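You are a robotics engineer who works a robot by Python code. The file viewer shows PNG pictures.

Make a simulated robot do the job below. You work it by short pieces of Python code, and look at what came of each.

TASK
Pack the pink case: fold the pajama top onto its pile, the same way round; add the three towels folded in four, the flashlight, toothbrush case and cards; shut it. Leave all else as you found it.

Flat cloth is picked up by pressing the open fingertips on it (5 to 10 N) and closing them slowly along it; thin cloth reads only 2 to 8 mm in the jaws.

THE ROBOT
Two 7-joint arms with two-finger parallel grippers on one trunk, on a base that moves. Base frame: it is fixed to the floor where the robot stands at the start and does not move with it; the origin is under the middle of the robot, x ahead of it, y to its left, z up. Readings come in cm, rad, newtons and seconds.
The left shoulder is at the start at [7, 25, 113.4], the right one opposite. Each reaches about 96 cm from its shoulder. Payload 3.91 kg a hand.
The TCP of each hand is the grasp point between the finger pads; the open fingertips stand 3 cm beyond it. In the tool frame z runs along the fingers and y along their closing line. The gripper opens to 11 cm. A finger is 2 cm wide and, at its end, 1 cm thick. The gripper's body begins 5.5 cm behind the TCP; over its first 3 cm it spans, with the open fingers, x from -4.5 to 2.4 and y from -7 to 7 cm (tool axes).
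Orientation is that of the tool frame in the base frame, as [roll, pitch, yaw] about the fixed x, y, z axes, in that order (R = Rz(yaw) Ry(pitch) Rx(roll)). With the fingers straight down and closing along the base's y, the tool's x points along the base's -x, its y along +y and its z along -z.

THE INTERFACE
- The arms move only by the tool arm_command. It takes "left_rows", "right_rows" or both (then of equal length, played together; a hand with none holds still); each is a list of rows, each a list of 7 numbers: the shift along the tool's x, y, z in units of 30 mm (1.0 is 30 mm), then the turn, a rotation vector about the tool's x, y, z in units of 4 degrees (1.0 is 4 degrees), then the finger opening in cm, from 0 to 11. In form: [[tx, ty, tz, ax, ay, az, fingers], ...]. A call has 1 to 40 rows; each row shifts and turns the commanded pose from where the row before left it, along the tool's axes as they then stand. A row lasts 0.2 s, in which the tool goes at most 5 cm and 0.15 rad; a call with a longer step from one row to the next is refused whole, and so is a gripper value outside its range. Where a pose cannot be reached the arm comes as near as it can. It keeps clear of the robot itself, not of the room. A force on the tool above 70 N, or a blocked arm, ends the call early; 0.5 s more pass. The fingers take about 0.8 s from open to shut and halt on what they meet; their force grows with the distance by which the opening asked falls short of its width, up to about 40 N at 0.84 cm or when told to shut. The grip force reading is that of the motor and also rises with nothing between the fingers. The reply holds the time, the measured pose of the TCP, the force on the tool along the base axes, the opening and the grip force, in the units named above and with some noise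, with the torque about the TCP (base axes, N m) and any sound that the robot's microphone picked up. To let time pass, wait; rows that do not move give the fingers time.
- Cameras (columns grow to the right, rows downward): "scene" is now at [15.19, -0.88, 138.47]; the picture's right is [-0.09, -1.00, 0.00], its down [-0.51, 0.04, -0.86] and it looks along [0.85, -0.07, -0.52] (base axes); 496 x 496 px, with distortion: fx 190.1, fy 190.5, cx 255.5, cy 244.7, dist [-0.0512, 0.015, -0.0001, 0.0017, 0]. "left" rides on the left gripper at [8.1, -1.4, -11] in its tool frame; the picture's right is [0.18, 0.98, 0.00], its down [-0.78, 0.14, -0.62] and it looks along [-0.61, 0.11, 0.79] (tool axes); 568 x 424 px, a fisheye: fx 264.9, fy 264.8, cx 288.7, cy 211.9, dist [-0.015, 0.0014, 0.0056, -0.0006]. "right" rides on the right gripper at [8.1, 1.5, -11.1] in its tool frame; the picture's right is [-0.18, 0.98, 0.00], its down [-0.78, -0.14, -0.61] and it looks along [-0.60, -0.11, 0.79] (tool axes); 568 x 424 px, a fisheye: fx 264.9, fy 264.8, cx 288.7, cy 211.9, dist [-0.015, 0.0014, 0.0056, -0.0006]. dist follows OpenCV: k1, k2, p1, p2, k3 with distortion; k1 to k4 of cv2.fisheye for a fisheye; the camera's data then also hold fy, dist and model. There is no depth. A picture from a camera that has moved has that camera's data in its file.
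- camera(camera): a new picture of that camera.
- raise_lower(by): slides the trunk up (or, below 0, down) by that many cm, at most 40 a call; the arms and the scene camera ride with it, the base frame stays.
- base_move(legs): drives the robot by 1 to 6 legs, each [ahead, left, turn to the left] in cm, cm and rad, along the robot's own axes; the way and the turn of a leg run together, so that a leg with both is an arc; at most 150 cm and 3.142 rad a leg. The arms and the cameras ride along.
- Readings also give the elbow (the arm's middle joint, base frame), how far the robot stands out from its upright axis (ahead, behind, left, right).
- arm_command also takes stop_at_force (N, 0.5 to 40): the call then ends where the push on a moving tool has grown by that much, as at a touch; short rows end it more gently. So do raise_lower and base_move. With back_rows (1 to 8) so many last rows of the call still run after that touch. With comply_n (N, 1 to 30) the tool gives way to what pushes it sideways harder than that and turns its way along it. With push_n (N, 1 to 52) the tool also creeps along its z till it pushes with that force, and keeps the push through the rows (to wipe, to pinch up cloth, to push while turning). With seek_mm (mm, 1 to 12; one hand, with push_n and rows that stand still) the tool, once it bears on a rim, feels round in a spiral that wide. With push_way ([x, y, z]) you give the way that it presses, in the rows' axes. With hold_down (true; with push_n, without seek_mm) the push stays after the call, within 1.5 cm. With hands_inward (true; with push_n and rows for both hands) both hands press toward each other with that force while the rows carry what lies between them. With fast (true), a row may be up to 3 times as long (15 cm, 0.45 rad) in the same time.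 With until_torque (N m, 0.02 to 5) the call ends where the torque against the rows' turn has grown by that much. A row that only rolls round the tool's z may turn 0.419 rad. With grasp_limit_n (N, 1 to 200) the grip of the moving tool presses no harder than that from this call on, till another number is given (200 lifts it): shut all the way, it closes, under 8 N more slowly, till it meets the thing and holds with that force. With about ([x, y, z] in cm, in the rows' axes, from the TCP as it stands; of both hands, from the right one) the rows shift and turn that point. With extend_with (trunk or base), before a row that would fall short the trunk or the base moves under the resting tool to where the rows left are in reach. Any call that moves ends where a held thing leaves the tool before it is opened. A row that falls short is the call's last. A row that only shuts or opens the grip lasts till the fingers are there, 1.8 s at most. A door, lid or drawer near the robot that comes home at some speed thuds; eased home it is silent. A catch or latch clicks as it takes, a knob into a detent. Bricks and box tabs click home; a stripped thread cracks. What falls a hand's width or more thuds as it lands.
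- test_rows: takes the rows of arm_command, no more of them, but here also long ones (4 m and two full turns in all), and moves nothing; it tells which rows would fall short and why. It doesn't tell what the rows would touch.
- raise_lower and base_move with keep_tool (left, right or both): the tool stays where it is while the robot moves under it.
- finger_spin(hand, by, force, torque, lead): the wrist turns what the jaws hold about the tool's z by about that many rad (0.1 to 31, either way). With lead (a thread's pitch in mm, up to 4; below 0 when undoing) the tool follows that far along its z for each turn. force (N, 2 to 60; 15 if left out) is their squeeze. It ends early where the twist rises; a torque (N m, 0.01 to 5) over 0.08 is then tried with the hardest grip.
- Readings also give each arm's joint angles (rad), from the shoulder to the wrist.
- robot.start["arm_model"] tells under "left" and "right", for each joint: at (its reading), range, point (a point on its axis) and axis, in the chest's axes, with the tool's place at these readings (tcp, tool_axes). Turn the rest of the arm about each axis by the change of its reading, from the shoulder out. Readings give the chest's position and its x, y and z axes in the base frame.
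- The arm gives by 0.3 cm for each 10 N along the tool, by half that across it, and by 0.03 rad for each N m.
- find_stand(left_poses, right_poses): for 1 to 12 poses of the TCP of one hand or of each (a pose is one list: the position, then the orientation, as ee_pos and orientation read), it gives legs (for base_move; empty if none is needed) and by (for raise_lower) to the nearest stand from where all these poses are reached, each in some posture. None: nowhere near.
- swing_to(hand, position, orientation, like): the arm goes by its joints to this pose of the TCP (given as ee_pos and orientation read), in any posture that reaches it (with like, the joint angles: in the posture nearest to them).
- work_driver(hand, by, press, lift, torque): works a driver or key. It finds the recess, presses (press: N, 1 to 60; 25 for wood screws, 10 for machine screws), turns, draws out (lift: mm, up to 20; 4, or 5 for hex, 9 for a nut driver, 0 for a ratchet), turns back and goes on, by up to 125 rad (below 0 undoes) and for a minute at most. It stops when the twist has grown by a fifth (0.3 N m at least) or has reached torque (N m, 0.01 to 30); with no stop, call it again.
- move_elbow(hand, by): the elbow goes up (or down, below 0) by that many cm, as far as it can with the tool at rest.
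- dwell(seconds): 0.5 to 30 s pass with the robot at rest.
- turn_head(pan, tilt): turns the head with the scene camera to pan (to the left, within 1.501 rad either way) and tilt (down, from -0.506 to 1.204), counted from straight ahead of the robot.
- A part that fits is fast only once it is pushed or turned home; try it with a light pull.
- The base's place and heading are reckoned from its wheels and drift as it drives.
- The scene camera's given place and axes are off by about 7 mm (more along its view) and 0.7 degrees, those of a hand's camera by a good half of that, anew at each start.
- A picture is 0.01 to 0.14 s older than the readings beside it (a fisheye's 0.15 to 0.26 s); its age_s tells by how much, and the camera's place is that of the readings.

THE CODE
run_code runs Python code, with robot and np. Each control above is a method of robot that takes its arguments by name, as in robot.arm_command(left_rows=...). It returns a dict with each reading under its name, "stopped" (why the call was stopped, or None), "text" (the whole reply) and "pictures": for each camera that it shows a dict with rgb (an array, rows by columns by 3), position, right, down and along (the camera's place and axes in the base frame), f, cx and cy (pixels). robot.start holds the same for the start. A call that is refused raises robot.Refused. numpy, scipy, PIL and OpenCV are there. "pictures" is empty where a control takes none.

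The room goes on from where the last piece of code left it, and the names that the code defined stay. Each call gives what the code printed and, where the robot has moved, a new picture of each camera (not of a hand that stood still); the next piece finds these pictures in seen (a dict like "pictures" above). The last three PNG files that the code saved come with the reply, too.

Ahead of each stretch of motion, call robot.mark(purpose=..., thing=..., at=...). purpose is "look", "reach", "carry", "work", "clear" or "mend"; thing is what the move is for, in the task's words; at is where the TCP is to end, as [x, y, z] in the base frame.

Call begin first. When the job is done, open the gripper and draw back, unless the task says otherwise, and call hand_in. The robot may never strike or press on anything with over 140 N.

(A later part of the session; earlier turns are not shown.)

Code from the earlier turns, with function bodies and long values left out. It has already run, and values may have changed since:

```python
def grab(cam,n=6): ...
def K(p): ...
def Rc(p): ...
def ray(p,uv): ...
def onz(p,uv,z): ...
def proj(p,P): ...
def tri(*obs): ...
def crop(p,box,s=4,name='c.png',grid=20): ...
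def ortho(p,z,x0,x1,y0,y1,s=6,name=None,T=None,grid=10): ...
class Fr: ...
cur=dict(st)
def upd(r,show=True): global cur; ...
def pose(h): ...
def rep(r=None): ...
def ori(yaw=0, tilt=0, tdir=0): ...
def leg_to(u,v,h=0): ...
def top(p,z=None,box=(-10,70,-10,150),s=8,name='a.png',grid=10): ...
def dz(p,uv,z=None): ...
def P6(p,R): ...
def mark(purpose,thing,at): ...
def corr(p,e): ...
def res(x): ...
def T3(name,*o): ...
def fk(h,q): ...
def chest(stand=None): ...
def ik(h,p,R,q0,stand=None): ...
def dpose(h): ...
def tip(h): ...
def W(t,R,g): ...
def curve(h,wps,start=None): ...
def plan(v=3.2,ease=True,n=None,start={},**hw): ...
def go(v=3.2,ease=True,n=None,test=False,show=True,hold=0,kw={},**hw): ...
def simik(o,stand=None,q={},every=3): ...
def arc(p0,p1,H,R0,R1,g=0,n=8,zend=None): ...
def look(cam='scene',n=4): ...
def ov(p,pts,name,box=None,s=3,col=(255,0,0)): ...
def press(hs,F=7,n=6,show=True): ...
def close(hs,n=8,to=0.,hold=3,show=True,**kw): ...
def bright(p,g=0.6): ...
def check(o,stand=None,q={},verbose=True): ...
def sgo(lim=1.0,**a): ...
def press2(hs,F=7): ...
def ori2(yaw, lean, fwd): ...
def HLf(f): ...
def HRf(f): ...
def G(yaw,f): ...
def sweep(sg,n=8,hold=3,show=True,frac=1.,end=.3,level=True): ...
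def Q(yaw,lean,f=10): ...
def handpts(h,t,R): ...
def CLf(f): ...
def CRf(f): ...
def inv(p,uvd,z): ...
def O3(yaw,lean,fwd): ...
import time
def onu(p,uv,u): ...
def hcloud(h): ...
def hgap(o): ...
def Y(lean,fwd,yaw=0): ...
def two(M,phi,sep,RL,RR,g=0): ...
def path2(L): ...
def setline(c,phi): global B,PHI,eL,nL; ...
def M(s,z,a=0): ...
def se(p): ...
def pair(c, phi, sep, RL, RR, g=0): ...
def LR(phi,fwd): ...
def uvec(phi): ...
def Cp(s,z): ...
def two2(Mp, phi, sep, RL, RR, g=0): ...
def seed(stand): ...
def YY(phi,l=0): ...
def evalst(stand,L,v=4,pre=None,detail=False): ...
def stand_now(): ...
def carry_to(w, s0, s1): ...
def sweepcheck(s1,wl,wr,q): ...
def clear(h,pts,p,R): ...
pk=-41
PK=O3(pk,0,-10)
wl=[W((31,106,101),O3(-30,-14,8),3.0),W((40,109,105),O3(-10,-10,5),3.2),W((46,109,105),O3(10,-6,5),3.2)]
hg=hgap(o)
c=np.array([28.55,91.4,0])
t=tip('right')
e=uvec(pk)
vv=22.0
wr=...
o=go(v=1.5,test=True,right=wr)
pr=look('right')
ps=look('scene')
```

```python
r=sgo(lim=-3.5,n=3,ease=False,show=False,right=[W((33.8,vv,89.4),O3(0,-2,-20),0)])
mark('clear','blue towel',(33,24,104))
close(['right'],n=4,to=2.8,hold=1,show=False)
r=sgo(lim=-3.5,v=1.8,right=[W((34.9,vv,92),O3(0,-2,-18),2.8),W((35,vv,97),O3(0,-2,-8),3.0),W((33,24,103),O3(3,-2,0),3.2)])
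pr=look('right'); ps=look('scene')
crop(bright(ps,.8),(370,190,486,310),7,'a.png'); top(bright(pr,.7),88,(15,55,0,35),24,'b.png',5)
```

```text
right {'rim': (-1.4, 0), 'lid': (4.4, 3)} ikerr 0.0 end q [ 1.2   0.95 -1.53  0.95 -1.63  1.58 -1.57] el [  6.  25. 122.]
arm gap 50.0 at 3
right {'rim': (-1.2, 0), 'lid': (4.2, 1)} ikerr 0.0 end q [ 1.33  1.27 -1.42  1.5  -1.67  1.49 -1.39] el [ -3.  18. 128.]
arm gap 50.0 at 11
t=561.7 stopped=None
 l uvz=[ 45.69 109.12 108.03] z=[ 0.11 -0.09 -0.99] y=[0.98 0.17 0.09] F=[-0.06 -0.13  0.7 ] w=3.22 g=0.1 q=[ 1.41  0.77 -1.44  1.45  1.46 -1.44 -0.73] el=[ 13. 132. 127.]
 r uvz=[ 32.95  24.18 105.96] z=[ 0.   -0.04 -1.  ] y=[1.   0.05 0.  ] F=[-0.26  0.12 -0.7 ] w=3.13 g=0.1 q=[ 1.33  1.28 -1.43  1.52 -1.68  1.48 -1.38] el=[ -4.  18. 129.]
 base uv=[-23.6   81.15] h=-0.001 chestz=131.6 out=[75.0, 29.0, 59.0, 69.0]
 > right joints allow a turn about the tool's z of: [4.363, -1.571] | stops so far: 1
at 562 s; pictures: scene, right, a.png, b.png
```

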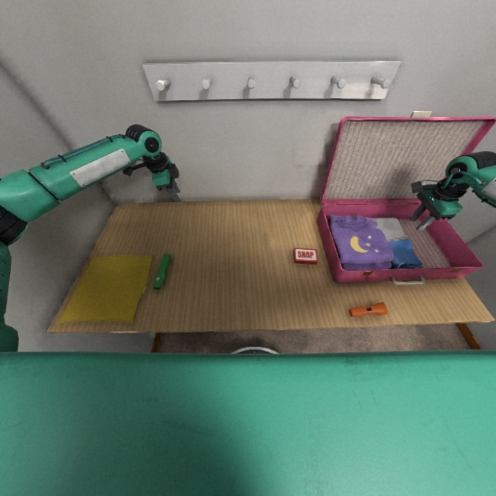

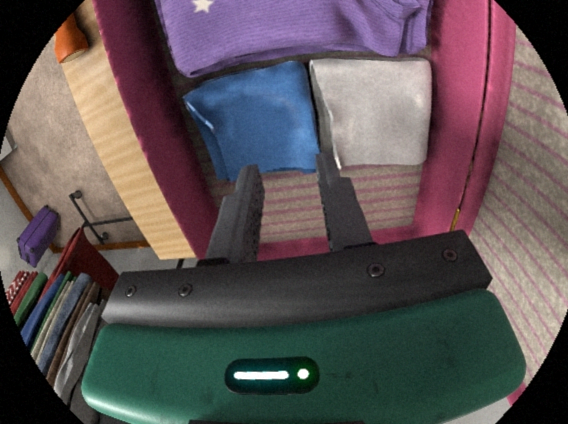

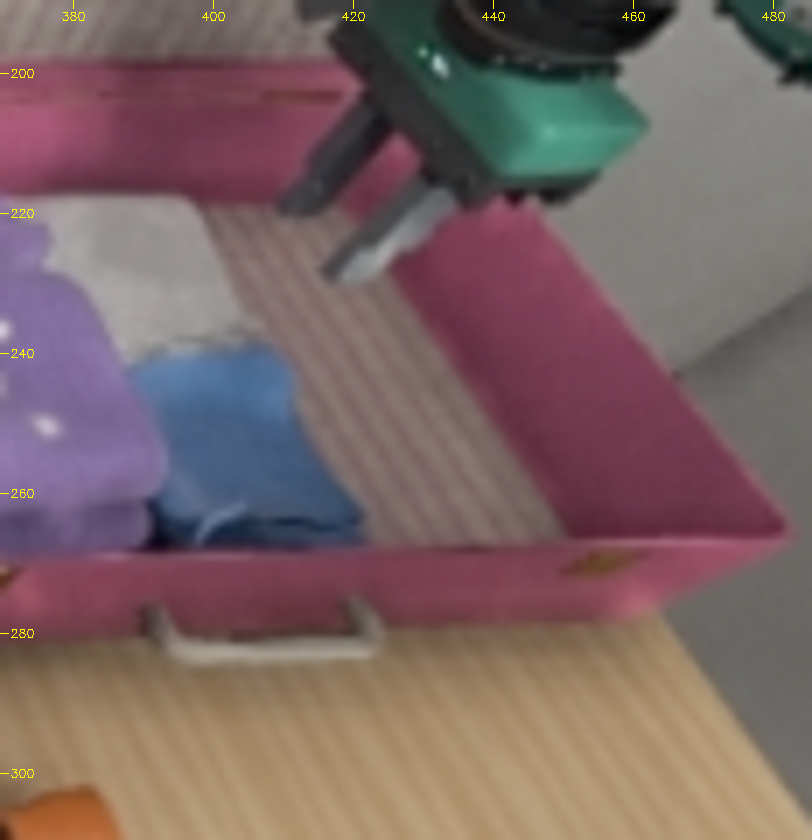

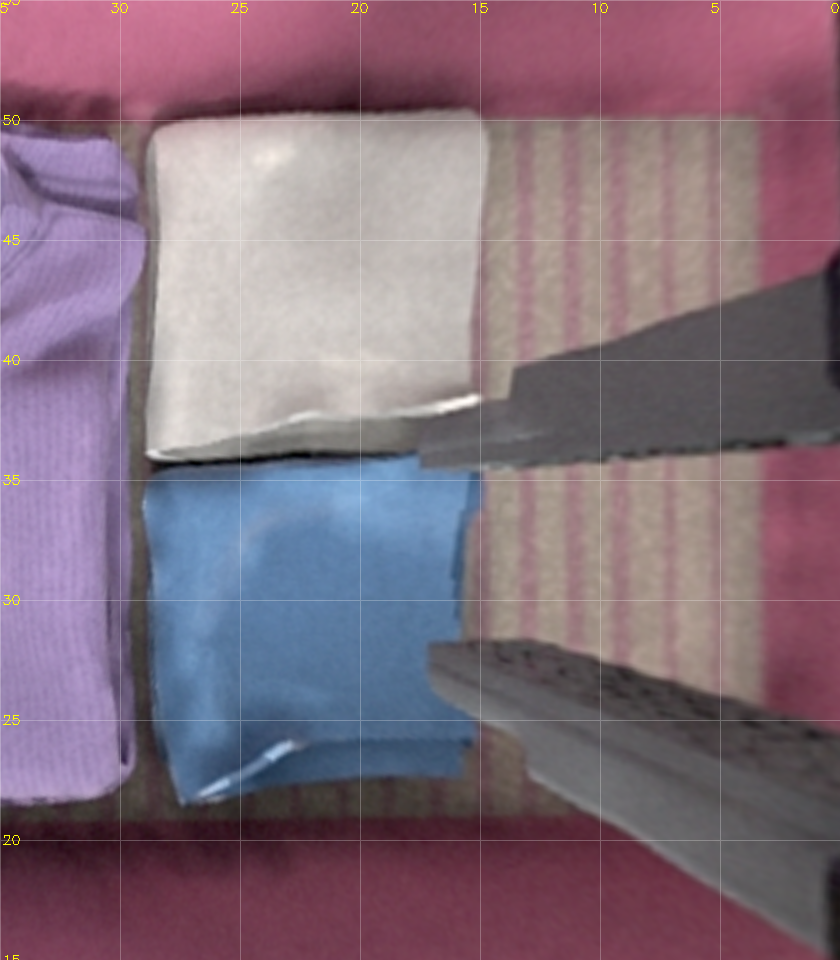

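```python
SY=(-19,75,np.radians(50),131.6); s0=stand_now()
rl=carry_to(W((9,115,101),Y(3,10),3.2),SY,s0); rr=carry_to(W((31,113,102),Y(3,8),3.2),SY,s0); print(rl[0],rr[0])
wl=[W((36,97,104),O3(25,-6,5),3.2),rl]; wr=[W((33,45,104),O3(22,0,5),3.2),rr]
o=go(test=True,left=wl,right=wr); m,g,out=check(o); hg=hgap(o)
c=sweepcheck(SY,rl,rr,{h:out[h][-1][0] for h in out})
if hg>3 and c>3:
    mark('reach','yellow towel',(20,114,104))
    sgo(left=wl,right=wr,show=False)
    r=upd(robot.base_move(legs=[leg_to(*SY[:3])]))
    pl=look('left'); pr=look('right')
    top(pl,86.6,(-2,38,110,150),22,'a.png',2); top(pr,86.6,(-2,38,110,150),22,'b.png',2)
```

```text
[ 24.59  85.67 103.95] [ 37.25  67.43 104.97]
16 rows; every row is in reach
left {'pegs': (5.5, 0)} ikerr 0.0 end q [ 1.28  0.53 -1.5   2.05  1.17 -1.5   0.63] el [ 17. 124. 122.]
right {} ikerr 0.0 end q [ 1.39  0.57 -1.52  1.7  -1.88  1.55 -1.13] el [ 17.  36. 125.]
arm gap 22.2 at 16
hand gap min 7.0 at 16; end 7.0
drive {'leftlwall': (7.7, np.float64(0.7)), 'rightpegs': (7.4, np.float64(1.0))}
left {'pegs': (5.5, 0)} ikerr 0.0 end q [ 1.28  0.53 -1.5   2.05  1.17 -1.5   0.63] el [ 17. 124. 122.]
right {} ikerr 0.0 end q [ 1.39  0.57 -1.52  1.7  -1.88  1.55 -1.13] el [ 17.  36. 125.]
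arm gap 22.2 at 16
t=568.9 stopped=None
 l uvz=[  7.47 115.61 104.04] z=[ 0.18  0.05 -0.98] y=[-0.02  1.    0.05] F=[ 0.07 -0.19  0.6 ] w=3.22 g=0.1 q=[ 1.28  0.53 -1.5   2.06  1.17 -1.51  0.64] el=[-27. 134. 122.]
 r uvz=[ 29.83 113.85 105.04] z=[ 0.14  0.05 -0.99] y=[-0.03  1.    0.05] F=[ 0.04  0.45 -0.4 ] w=3.13 g=0.0 q=[ 1.4   0.58 -1.53  1.72 -1.87  1.55 -1.12] el=[ 42.  78. 126.]
 base uv=[-19.24  74.7 ] h=0.885 chestz=131.4 out=[66.0, 29.0, 51.0, 52.0]
 > stops so far: 1
at 569 s; pictures: scene, right, left, a.png, b.png
```

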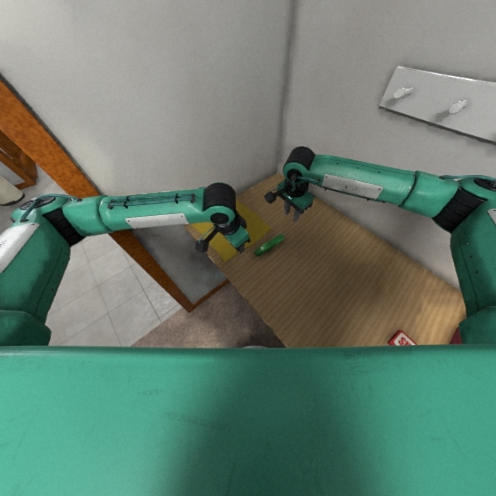

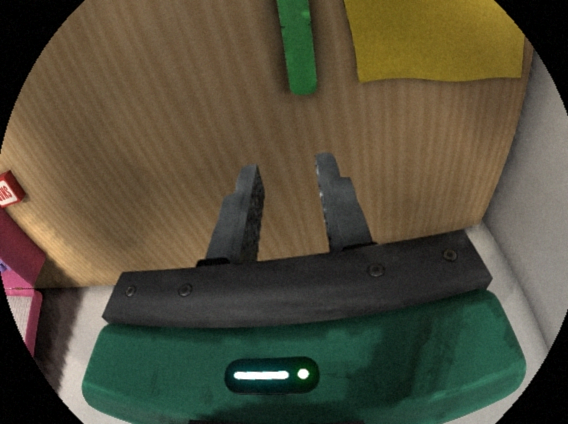

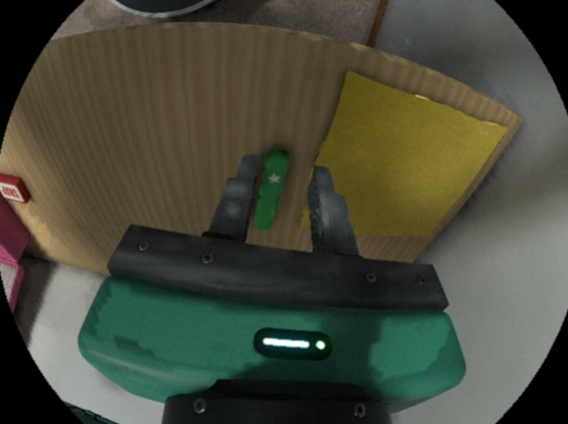

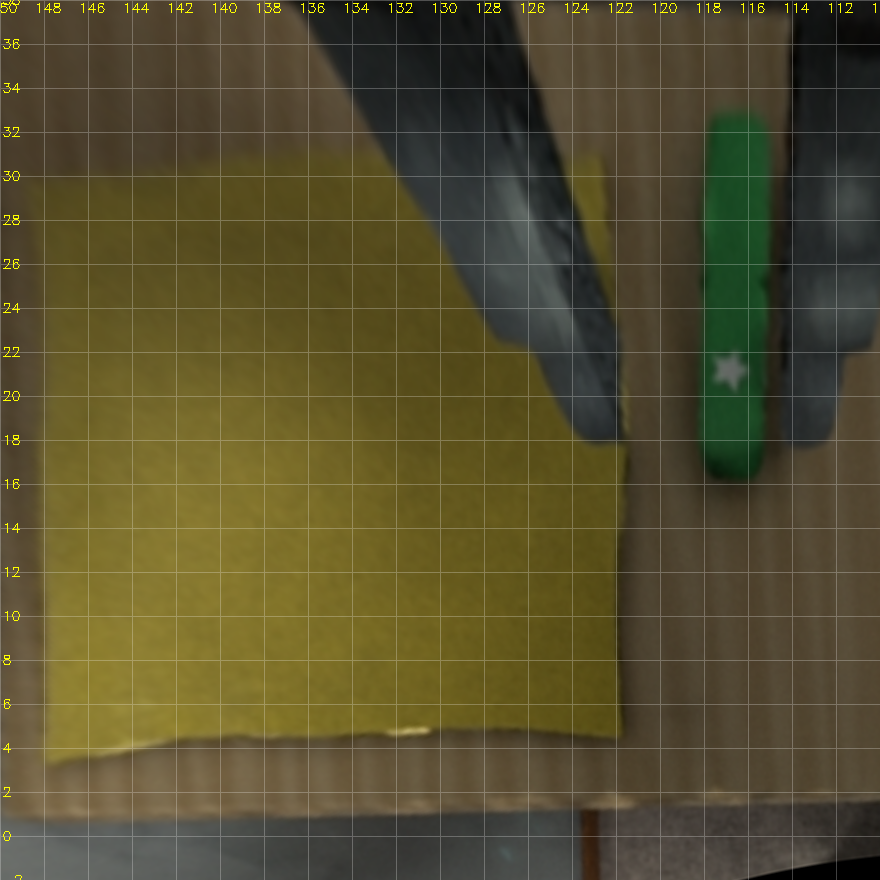

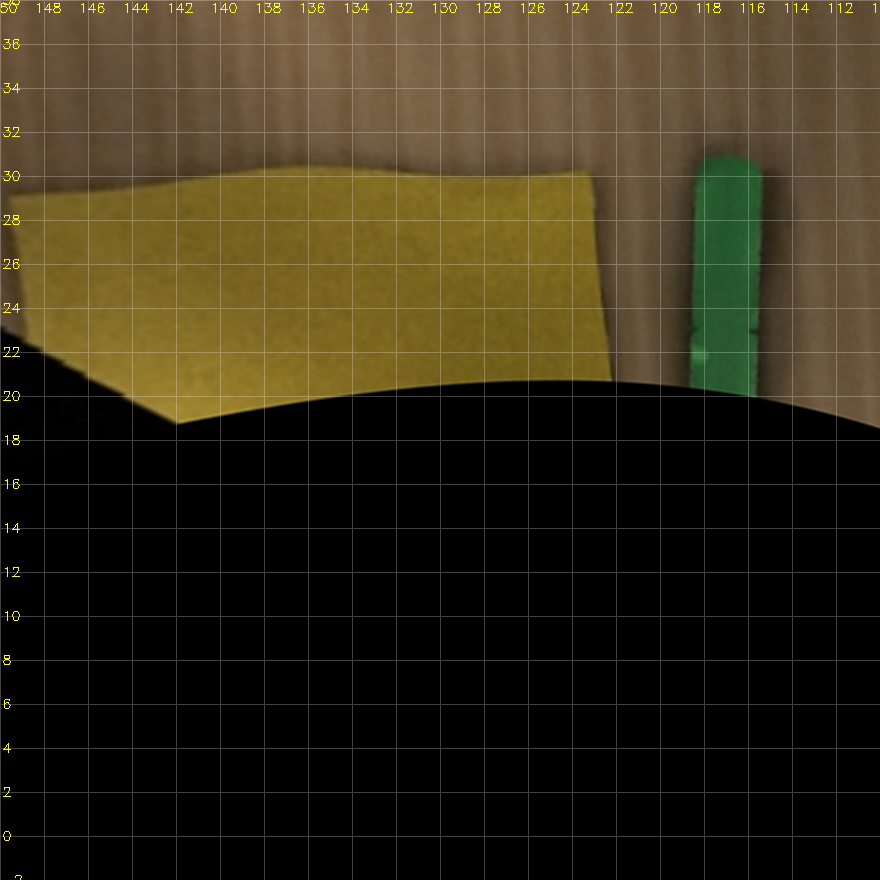

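```python
BL=Y(3,10,1); BR=Y(3,8,3)
wl=[W((6.5,122,94),BL,3.2),W((6.2,123.15,89.5),BL,3.2),W((6.2,123.15,87.3),BL,3.2)]
wr=[W((29,122.8,95),BR,3.2),W((28.75,124.3,89.5),BR,3.2),W((28.75,124.3,87.3),BR,3.2)]
o=go(v=2.2,test=True,left=wl,right=wr); hgap(o)
r=sgo(lim=3,v=2.2,left=wl,right=wr)
pl=look('left'); pr=look('right'); crop(bright(pl,.7),(200,80,400,240),4,'a.png',20); crop(bright(pr,.7),(200,60,400,240),4,'b.png',20)
```

```text
11 rows; every row is in reach
hand gap min 7.2 at 0; end 7.2
left {} ikerr 0.0 end q [ 1.11  0.62 -1.6   1.83  1.01 -1.25  0.41] el [-32. 133. 117.]
right {'pegs': (7.4, 0)} ikerr 0.0 end q [ 1.23  0.26 -1.62  1.2  -1.99  1.32 -1.28] el [ 34.  88. 118.]
arm gap 22.4 at 0
t=571.6 stopped=None
 l uvz=[  5.66 123.03  90.25] z=[ 0.17  0.05 -0.98] y=[-0.02  1.    0.05] F=[0.  0.  0.9] w=3.22 g=0.0 q=[ 1.11  0.63 -1.6   1.85  1.   -1.26  0.42] el=[-32. 133. 117.]
 r uvz=[ 28.31 124.19  90.23] z=[ 0.14  0.05 -0.99] y=[-0.05  1.    0.05] F=[-0.22  0.02 -0.5 ] w=3.13 g=0.0 q=[ 1.24  0.27 -1.62  1.22 -1.99  1.32 -1.27] el=[ 35.  88. 119.]
 base uv=[-19.24  74.7 ] h=0.885 chestz=131.4 out=[73.0, 29.0, 54.0, 41.0]
 > left joints allow a turn about the tool's z of: [3.84, -3.665] | right joints allow a turn about the tool's z of: [4.712, -1.745] | stops so far: 1
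at 572 s; pictures: scene, right, left, a.png, b.png
```

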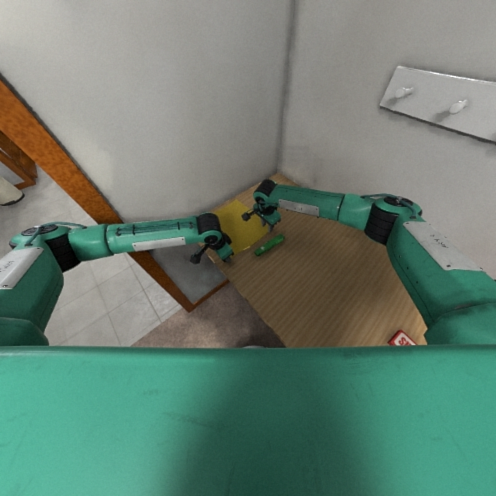

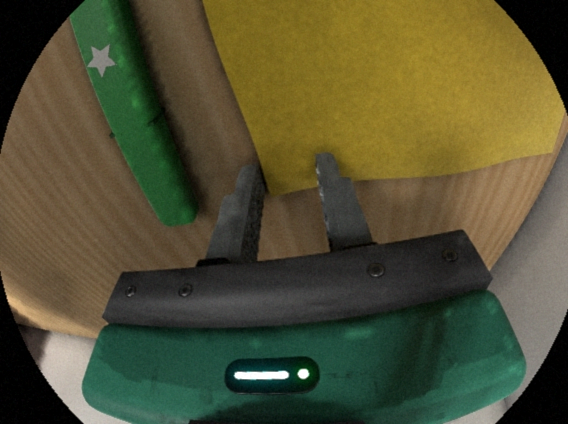

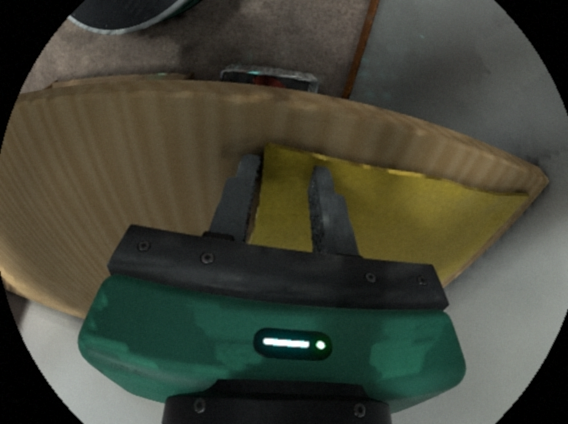

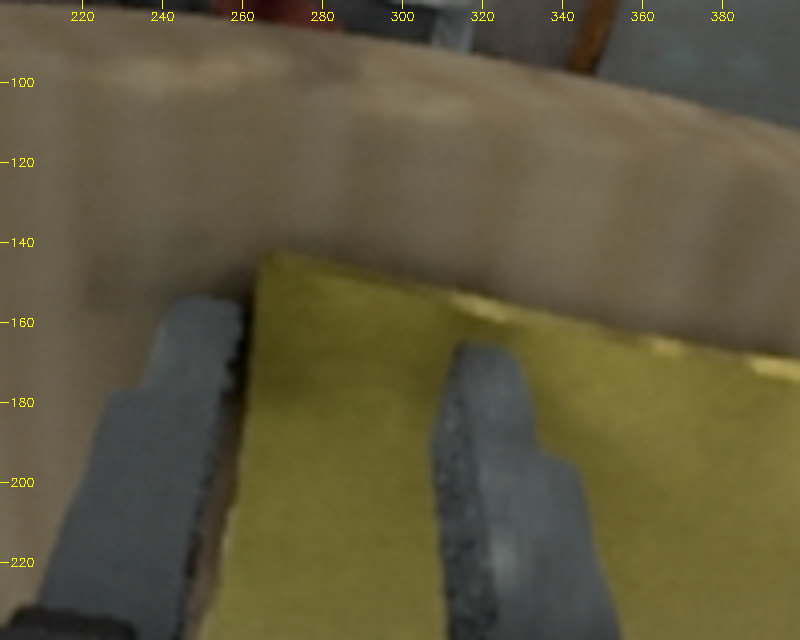

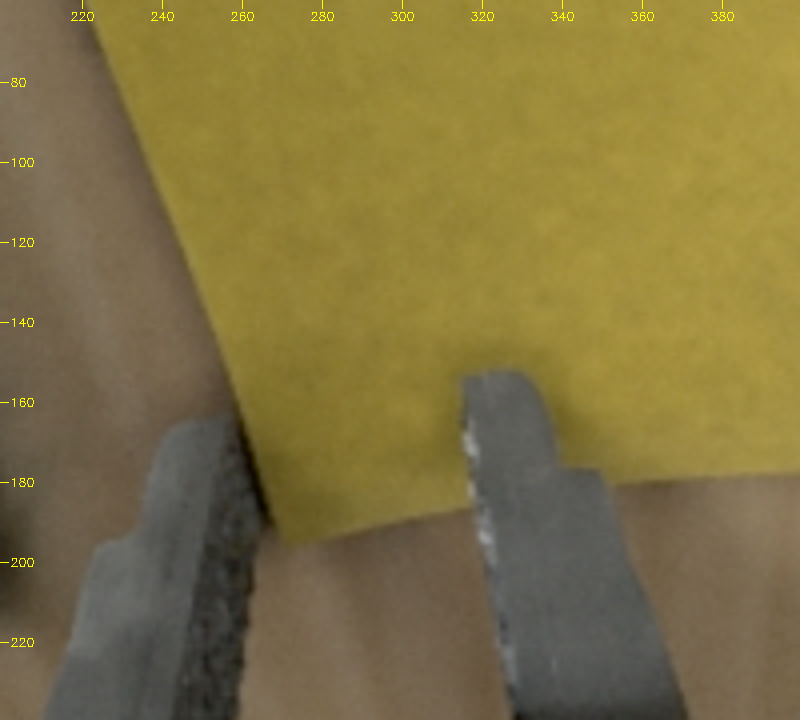

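```python
tl,tr=tip('left'),tip('right')
mark('work','yellow towel',(17.5,125,90))
go(n=2,ease=False,show=False,left=[W(tl+[0,-.08,-.3],BL,3.2)],right=[W(tr+[0,-.27,-.3],BR,3.2)])
press2(['left','right'],6)
sweep({'left':1,'right':1},n=8,hold=3)
tl,tr=tip('left'),tip('right'); sep=np.linalg.norm(tl-tr); c0=(tl+tr)/2; ph0=np.degrees(np.arctan2(*(tr-tl)[[1,0]])); print(tl,tr,sep,ph0)
if cur['left_gripper_width']>.15 and cur['right_gripper_width']>.15:
    L=[two2(c0+[0,0,3],ph0,sep,*YY(2,3)),two2(c0+[0,0,13],ph0,sep,*YY(2,2)),two2(c0+[.5,-1,23],2,sep,*YY(2,1)),two2((20,120,115),1,sep,*YY(1)),two2((22,114,118.5),0,sep,*YY(0))]
    o=go(v=2.6,test=True,**path2(L)); m,g,out=check(o)
    SF=(-24,81,0,131.4)
    c=sweepcheck(SF,*L[-1],{h:out[h][-1][0] for h in out})
    print([carry_to(w,stand_now(),SF)[0] for w in L[-1]])
    if c>2 and m>2.5:
        mark('carry','yellow towel',(22,114,121.5))
        sgo(v=2.6,**path2(L))
        ps=look('scene'); crop(bright(ps,.8),(150,110,350,310),5,'a.png')
```

```text
pressed [('left', array([  6.14, 123.05,  86.66]), 5.0), ('right', array([ 28.67, 124.09,  86.61]), 6.1)]
t=576.0 stopped=None
 l uvz=[  5.64 124.19  89.66] z=[ 0.18  0.06 -0.98] y=[-0.02  1.    0.06] F=[ 0.32 -2.23  6.7 ] w=0.39 g=40.2 q=[ 1.11  0.64 -1.59  1.82  1.   -1.23  0.38] el=[-33. 133. 116.]
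 r uvz=[ 28.2  125.26  89.65] z=[ 0.13  0.07 -0.99] y=[-0.05  1.    0.06] F=[ 0.13 -2.3   7.9 ] w=0.39 g=40.4 q=[ 1.23  0.24 -1.62  1.16 -1.99  1.3  -1.29] el=[ 34.  89. 118.]
 base uv=[-19.24  74.7 ] h=0.885 chestz=131.4 out=[74.0, 29.0, 54.0, 40.0]
 > left joints allow a turn about the tool's z of: [3.665, -3.665] | right joints allow a turn about the tool's z of: [4.712, -1.745] | stops so far: 1
[  6.18 124.37  86.71] [ 28.59 125.47  86.68] 22.436892612005394 2.8027091994081883
17 rows; every row is in reach
left {'lwall': (7.7, 11), 'desk': (7.9, 0)} ikerr 0.0 end q [ 1.56  0.44 -1.32  1.98  1.55 -1.67  0.64] el [-23. 134. 131.]
right {'pegs': (6.3, 17)} ikerr 0.0 end q [ 1.61  0.56 -1.4   1.61 -1.66  1.81 -1.22] el [ 42.  80. 133.]
arm gap 22.3 at 6
drive {'rightpegs': (6.4, np.float64(0.6)), 'leftlwall': (8.4, np.float64(0.2))}
[array([ 25.1 ,  83.05, 121.45]), array([ 39.37,  65.61, 121.47])]
left {'lwall': (7.7, 11), 'desk': (7.9, 0)} ikerr 0.0 end q [ 1.56  0.44 -1.32  1.98  1.55 -1.67  0.64] el [-23. 134. 131.]
right {'pegs': (6.3, 17)} ikerr 0.0 end q [ 1.61  0.56 -1.4   1.61 -1.66  1.81 -1.22] el [ 42.  80. 133.]
arm gap 22.3 at 6
t=580.6 stopped=None
 l uvz=[ 10.53 114.28 121.17] z=[ 0.17 -0.   -0.99] y=[-0.  1. -0.] F=[ 0.07 -0.19  0.4 ] w=0.39 g=39.9 q=[ 1.55  0.43 -1.31  1.98  1.55 -1.68  0.65] el=[-23. 134. 131.]
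 r uvz=[ 32.75 114.3  121.19] z=[ 0.14 -0.01 -0.99] y=[-0.    1.   -0.01] F=[-0.48  0.14 -0.6 ] w=0.39 g=40.0 q=[ 1.67  0.56 -1.47  1.62 -1.61  1.77 -1.21] el=[ 42.  79. 135.]
 base uv=[-19.24  74.7 ] h=0.885 chestz=131.4 out=[69.0, 29.0, 47.0, 52.0]
 > left joints allow a turn about the tool's z of: [3.491, -2.269] | right joints allow a turn about the tool's z of: [4.189, -1.745] | stops so far: 1
at 582 s; pictures: scene, right, left, a.png
```

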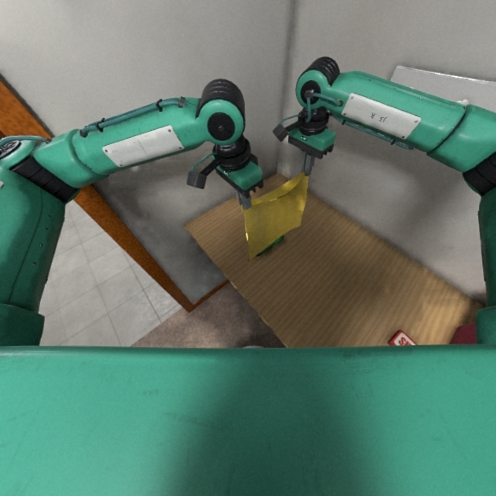

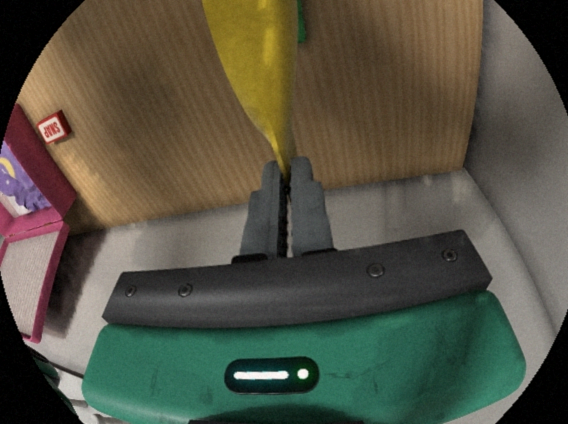

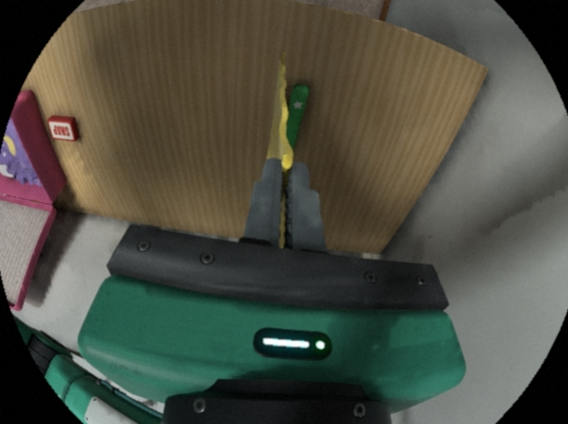

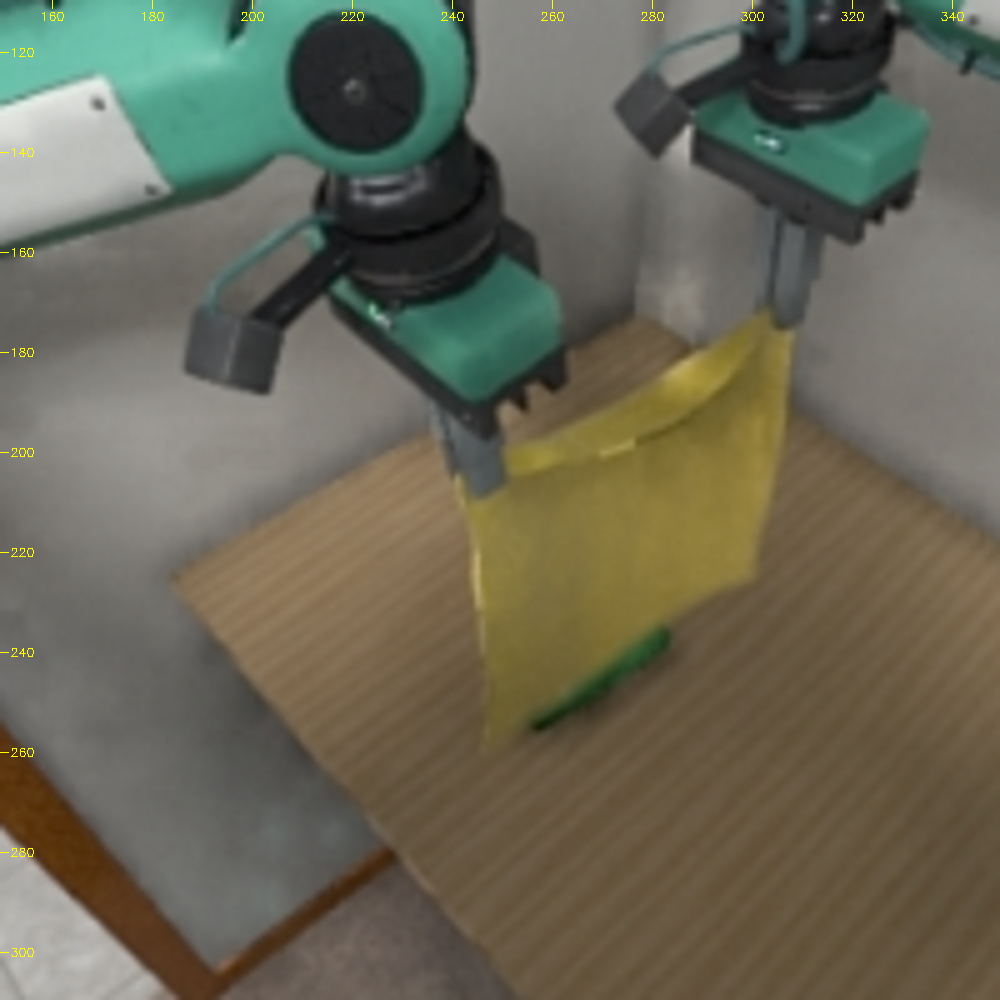

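```python
mark('carry','yellow towel',(32,74,121.5))
r=upd(robot.base_move(legs=[leg_to(*SF[:3])]),False)
print(tip('left'),tip('right'),stand_now())
PH=-45; setline((23.6,84.6),PH); sep=22.5
L=[two2((28,79.5,117),-48,sep,*YY(-48)),two2(M(-1,114),PH,sep,*YY(PH))]+[two2(M(s,z),PH,sep,*YY(PH)) for s,z in [(1,111),(3,108),(7,104),(11.5,99.5),(15.8,95.3),(14.3,94.6),(11.2,94.6),(7.5,92.8)]]
mark('work','yellow towel',M(7.5,96))
r=sgo(lim=3,v=1.8,**path2(L))
ps=look('scene'); pl=look('left'); pr=look('right')
top(ps,86.7,(5,55,62,112),20,'a.png',5); top(pl,86.7,(5,55,62,112),20,'b.png',5); top(pr,86.7,(5,55,62,112),20,'c.png',5)
```

```text
[ 25.71  82.17 118.21] [ 39.58  64.98 118.16] (np.float64(-23.97884831511209), np.float64(81.3819005275795), -0.0030000000000000027, 131.38)
left {'lwall': (5.4, 24)} ikerr 0.0 end q [ 1.1   0.89 -1.55  2.18  1.04 -1.32  0.55] el [  7. 136. 119.]
right {} ikerr 0.0 end q [ 1.34  0.19 -1.69  1.42 -1.9   1.44 -1.08] el [ 22.  50. 122.]
arm gap 22.0 at 0
t=592.7 stopped=None
 l uvz=[20.58 98.21 95.75] z=[ 0.12 -0.13 -0.98] y=[ 0.71  0.7  -0.01] F=[ 0.47 -0.68  0.6 ] w=0.37 g=39.6 q=[ 1.09  0.89 -1.53  2.19  1.03 -1.32  0.55] el=[  7. 136. 119.]
 r uvz=[36.53 82.13 95.8 ] z=[ 0.1  -0.1  -0.99] y=[0.71 0.71 0.  ] F=[-0.44  0.58 -0.8 ] w=0.39 g=40.3 q=[ 1.35  0.2  -1.69  1.44 -1.9   1.44 -1.07] el=[ 22.  50. 122.]
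 base uv=[-23.98  81.39] h=-0.001 chestz=131.3 out=[65.0, 29.0, 62.0, 38.0]
 > left joints allow a turn about the tool's z of: [3.84, -3.142] | right joints allow a turn about the tool's z of: [4.538, -1.92] | stops so far: 1
at 593 s; pictures: scene, right, left, a.png, b.png, c.png
```

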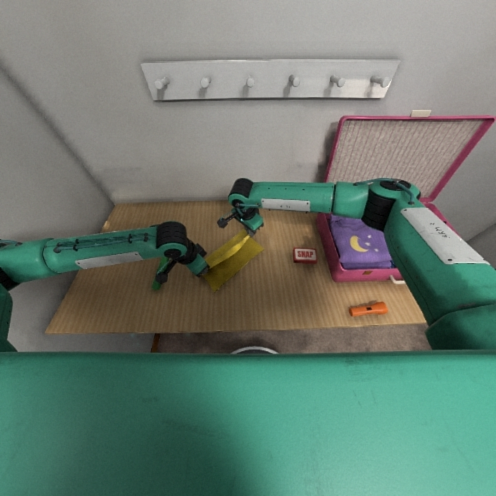

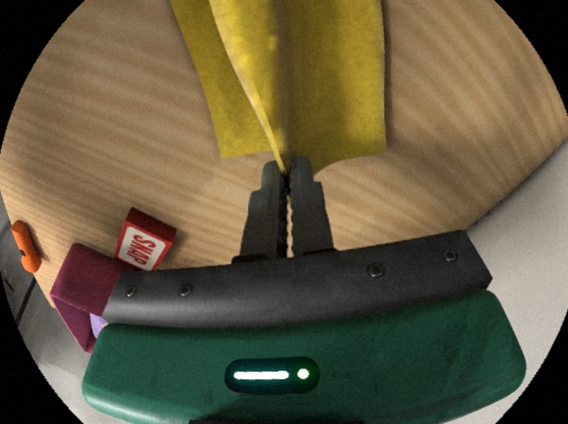

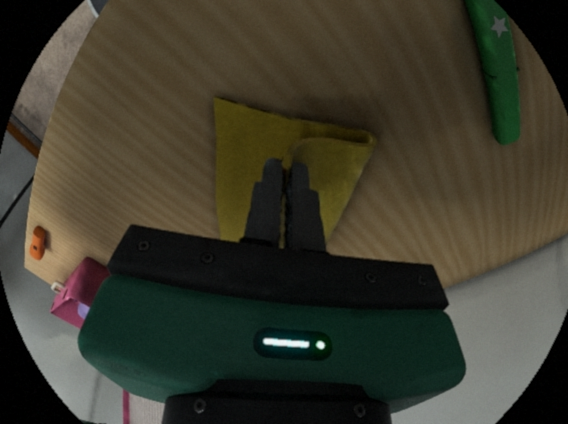

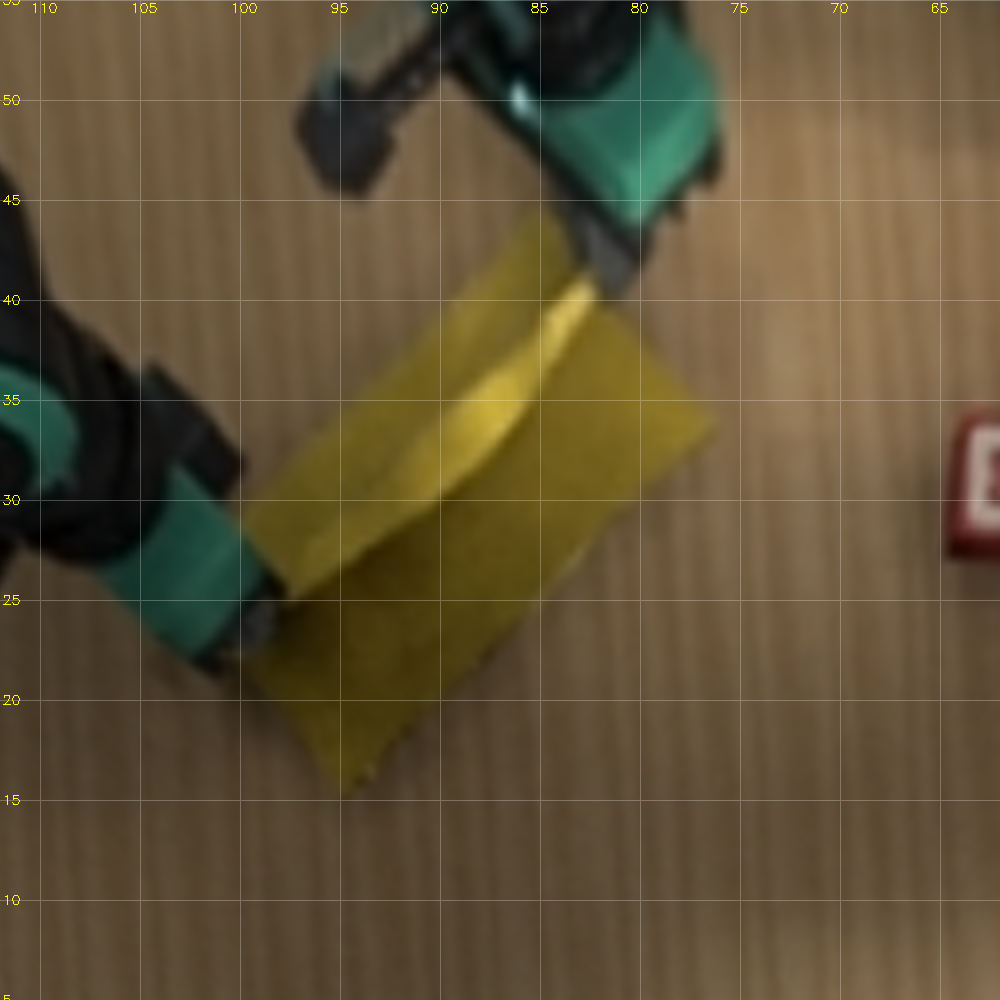

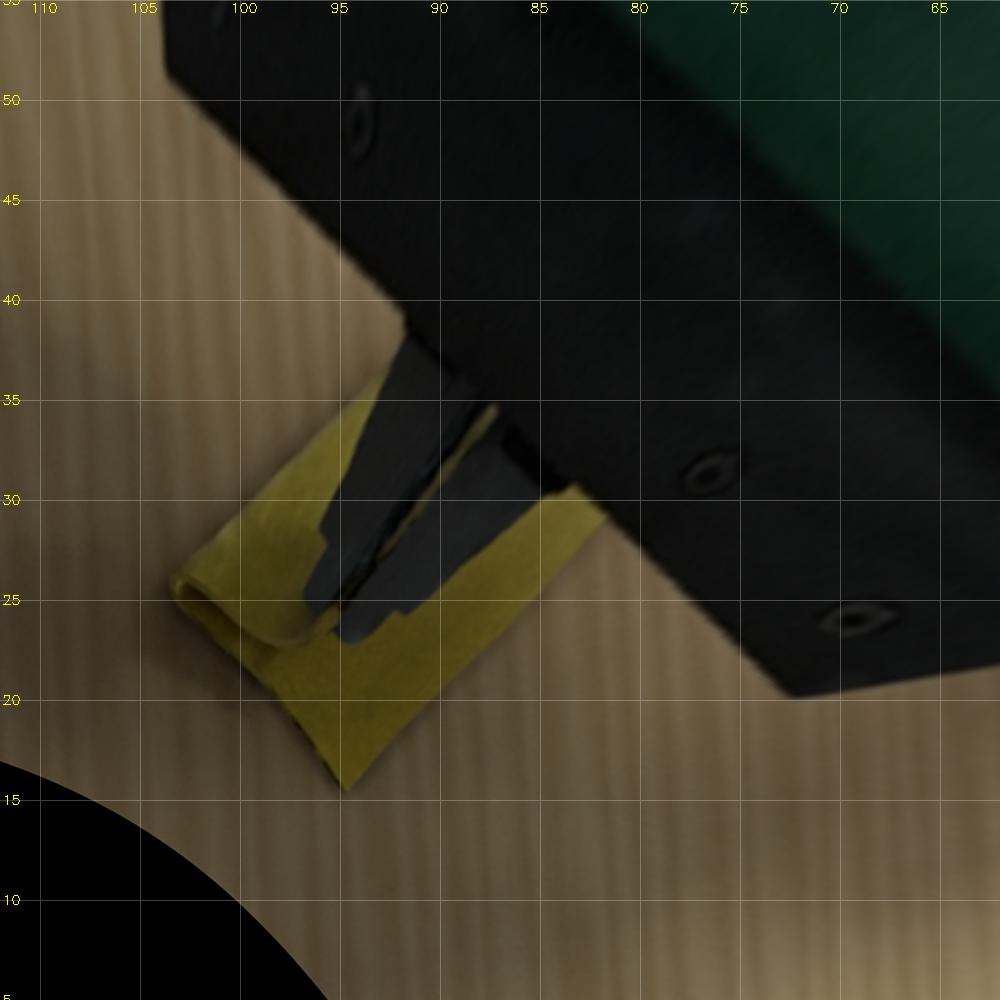

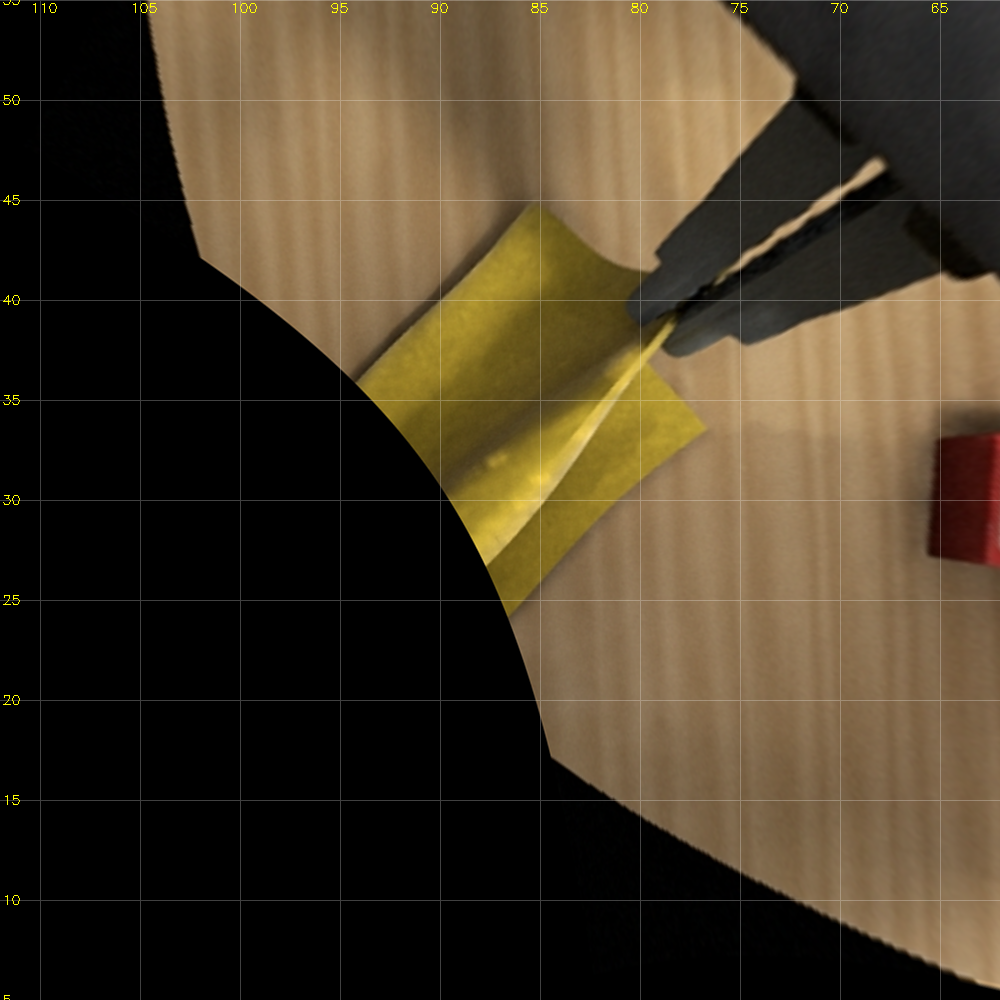

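```python
PH=-45; setline((24.5,85.65),PH); sep=22.4
L=[two2(M(4,90.5,.05),PH,sep,*YY(PH,9)),two2(M(2.3,88.1,.05),PH,sep,*YY(PH,18))]
r=sgo(v=1.4,show=False,**path2(L))
mark('clear','yellow towel',M(-1,96))
close(['left','right'],n=4,to=2.2,hold=1,show=False)
L=[two2(M(1.1,89.6,.05),PH,sep,*YY(PH,18),2.4),two2(M(0.5,93.5,.05),PH,sep,*YY(PH,12),2.6)]
r=sgo(v=1.5,**path2(L))
ps=look('scene'); pl=look('left'); pr=look('right')
top(pl,86.9,(5,55,62,112),20,'b.png',5); top(pr,86.9,(5,55,62,112),20,'c.png',5)
```

```text
left {'lwall': (7.8, 0), 'desk': (7.0, 9)} ikerr 0.0 end q [ 1.    0.68 -1.7   2.22  0.58 -1.58  0.8 ] el [ 10. 130. 114.]
right {'desk': (7.1, 9)} ikerr 0.0 end q [ 1.22  0.41 -1.73  1.71 -2.25  1.16 -0.86] el [ 18.  42. 118.]
arm gap 22.3 at 6
left {'desk': (7.0, 0)} ikerr 0.0 end q [ 1.06  0.7  -1.6   2.31  0.77 -1.6   0.81] el [ 11. 130. 116.]
right {'desk': (7.3, 0)} ikerr 0.0 end q [ 1.32  0.42 -1.7   1.78 -2.09  1.31 -0.89] el [ 19.  42. 122.]
arm gap 22.3 at 4
t=603.0 stopped=None
 l uvz=[16.1  93.88 96.36] z=[ 0.27  0.02 -0.96] y=[0.69 0.69 0.21] F=[-0.02 -0.22  0.6 ] w=2.53 g=0.1 q=[ 1.07  0.71 -1.61  2.32  0.76 -1.6   0.82] el=[ 11. 130. 116.]
 r uvz=[32.03 77.86 96.35] z=[ 0.24  0.05 -0.97] y=[0.69 0.69 0.21] F=[ 0.07 -0.19 -0.4 ] w=2.53 g=0.1 q=[ 1.32  0.42 -1.7   1.79 -2.09  1.31 -0.89] el=[ 19.  41. 122.]
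 base uv=[-23.98  81.39] h=-0.001 chestz=131.4 out=[60.0, 29.0, 57.0, 46.0]
 > left joints allow a turn about the tool's z of: [4.363, -2.793] | right joints allow a turn about the tool's z of: [4.538, -2.269] | stops so far: 1
at 603 s; pictures: scene, right, left, b.png, c.png
```

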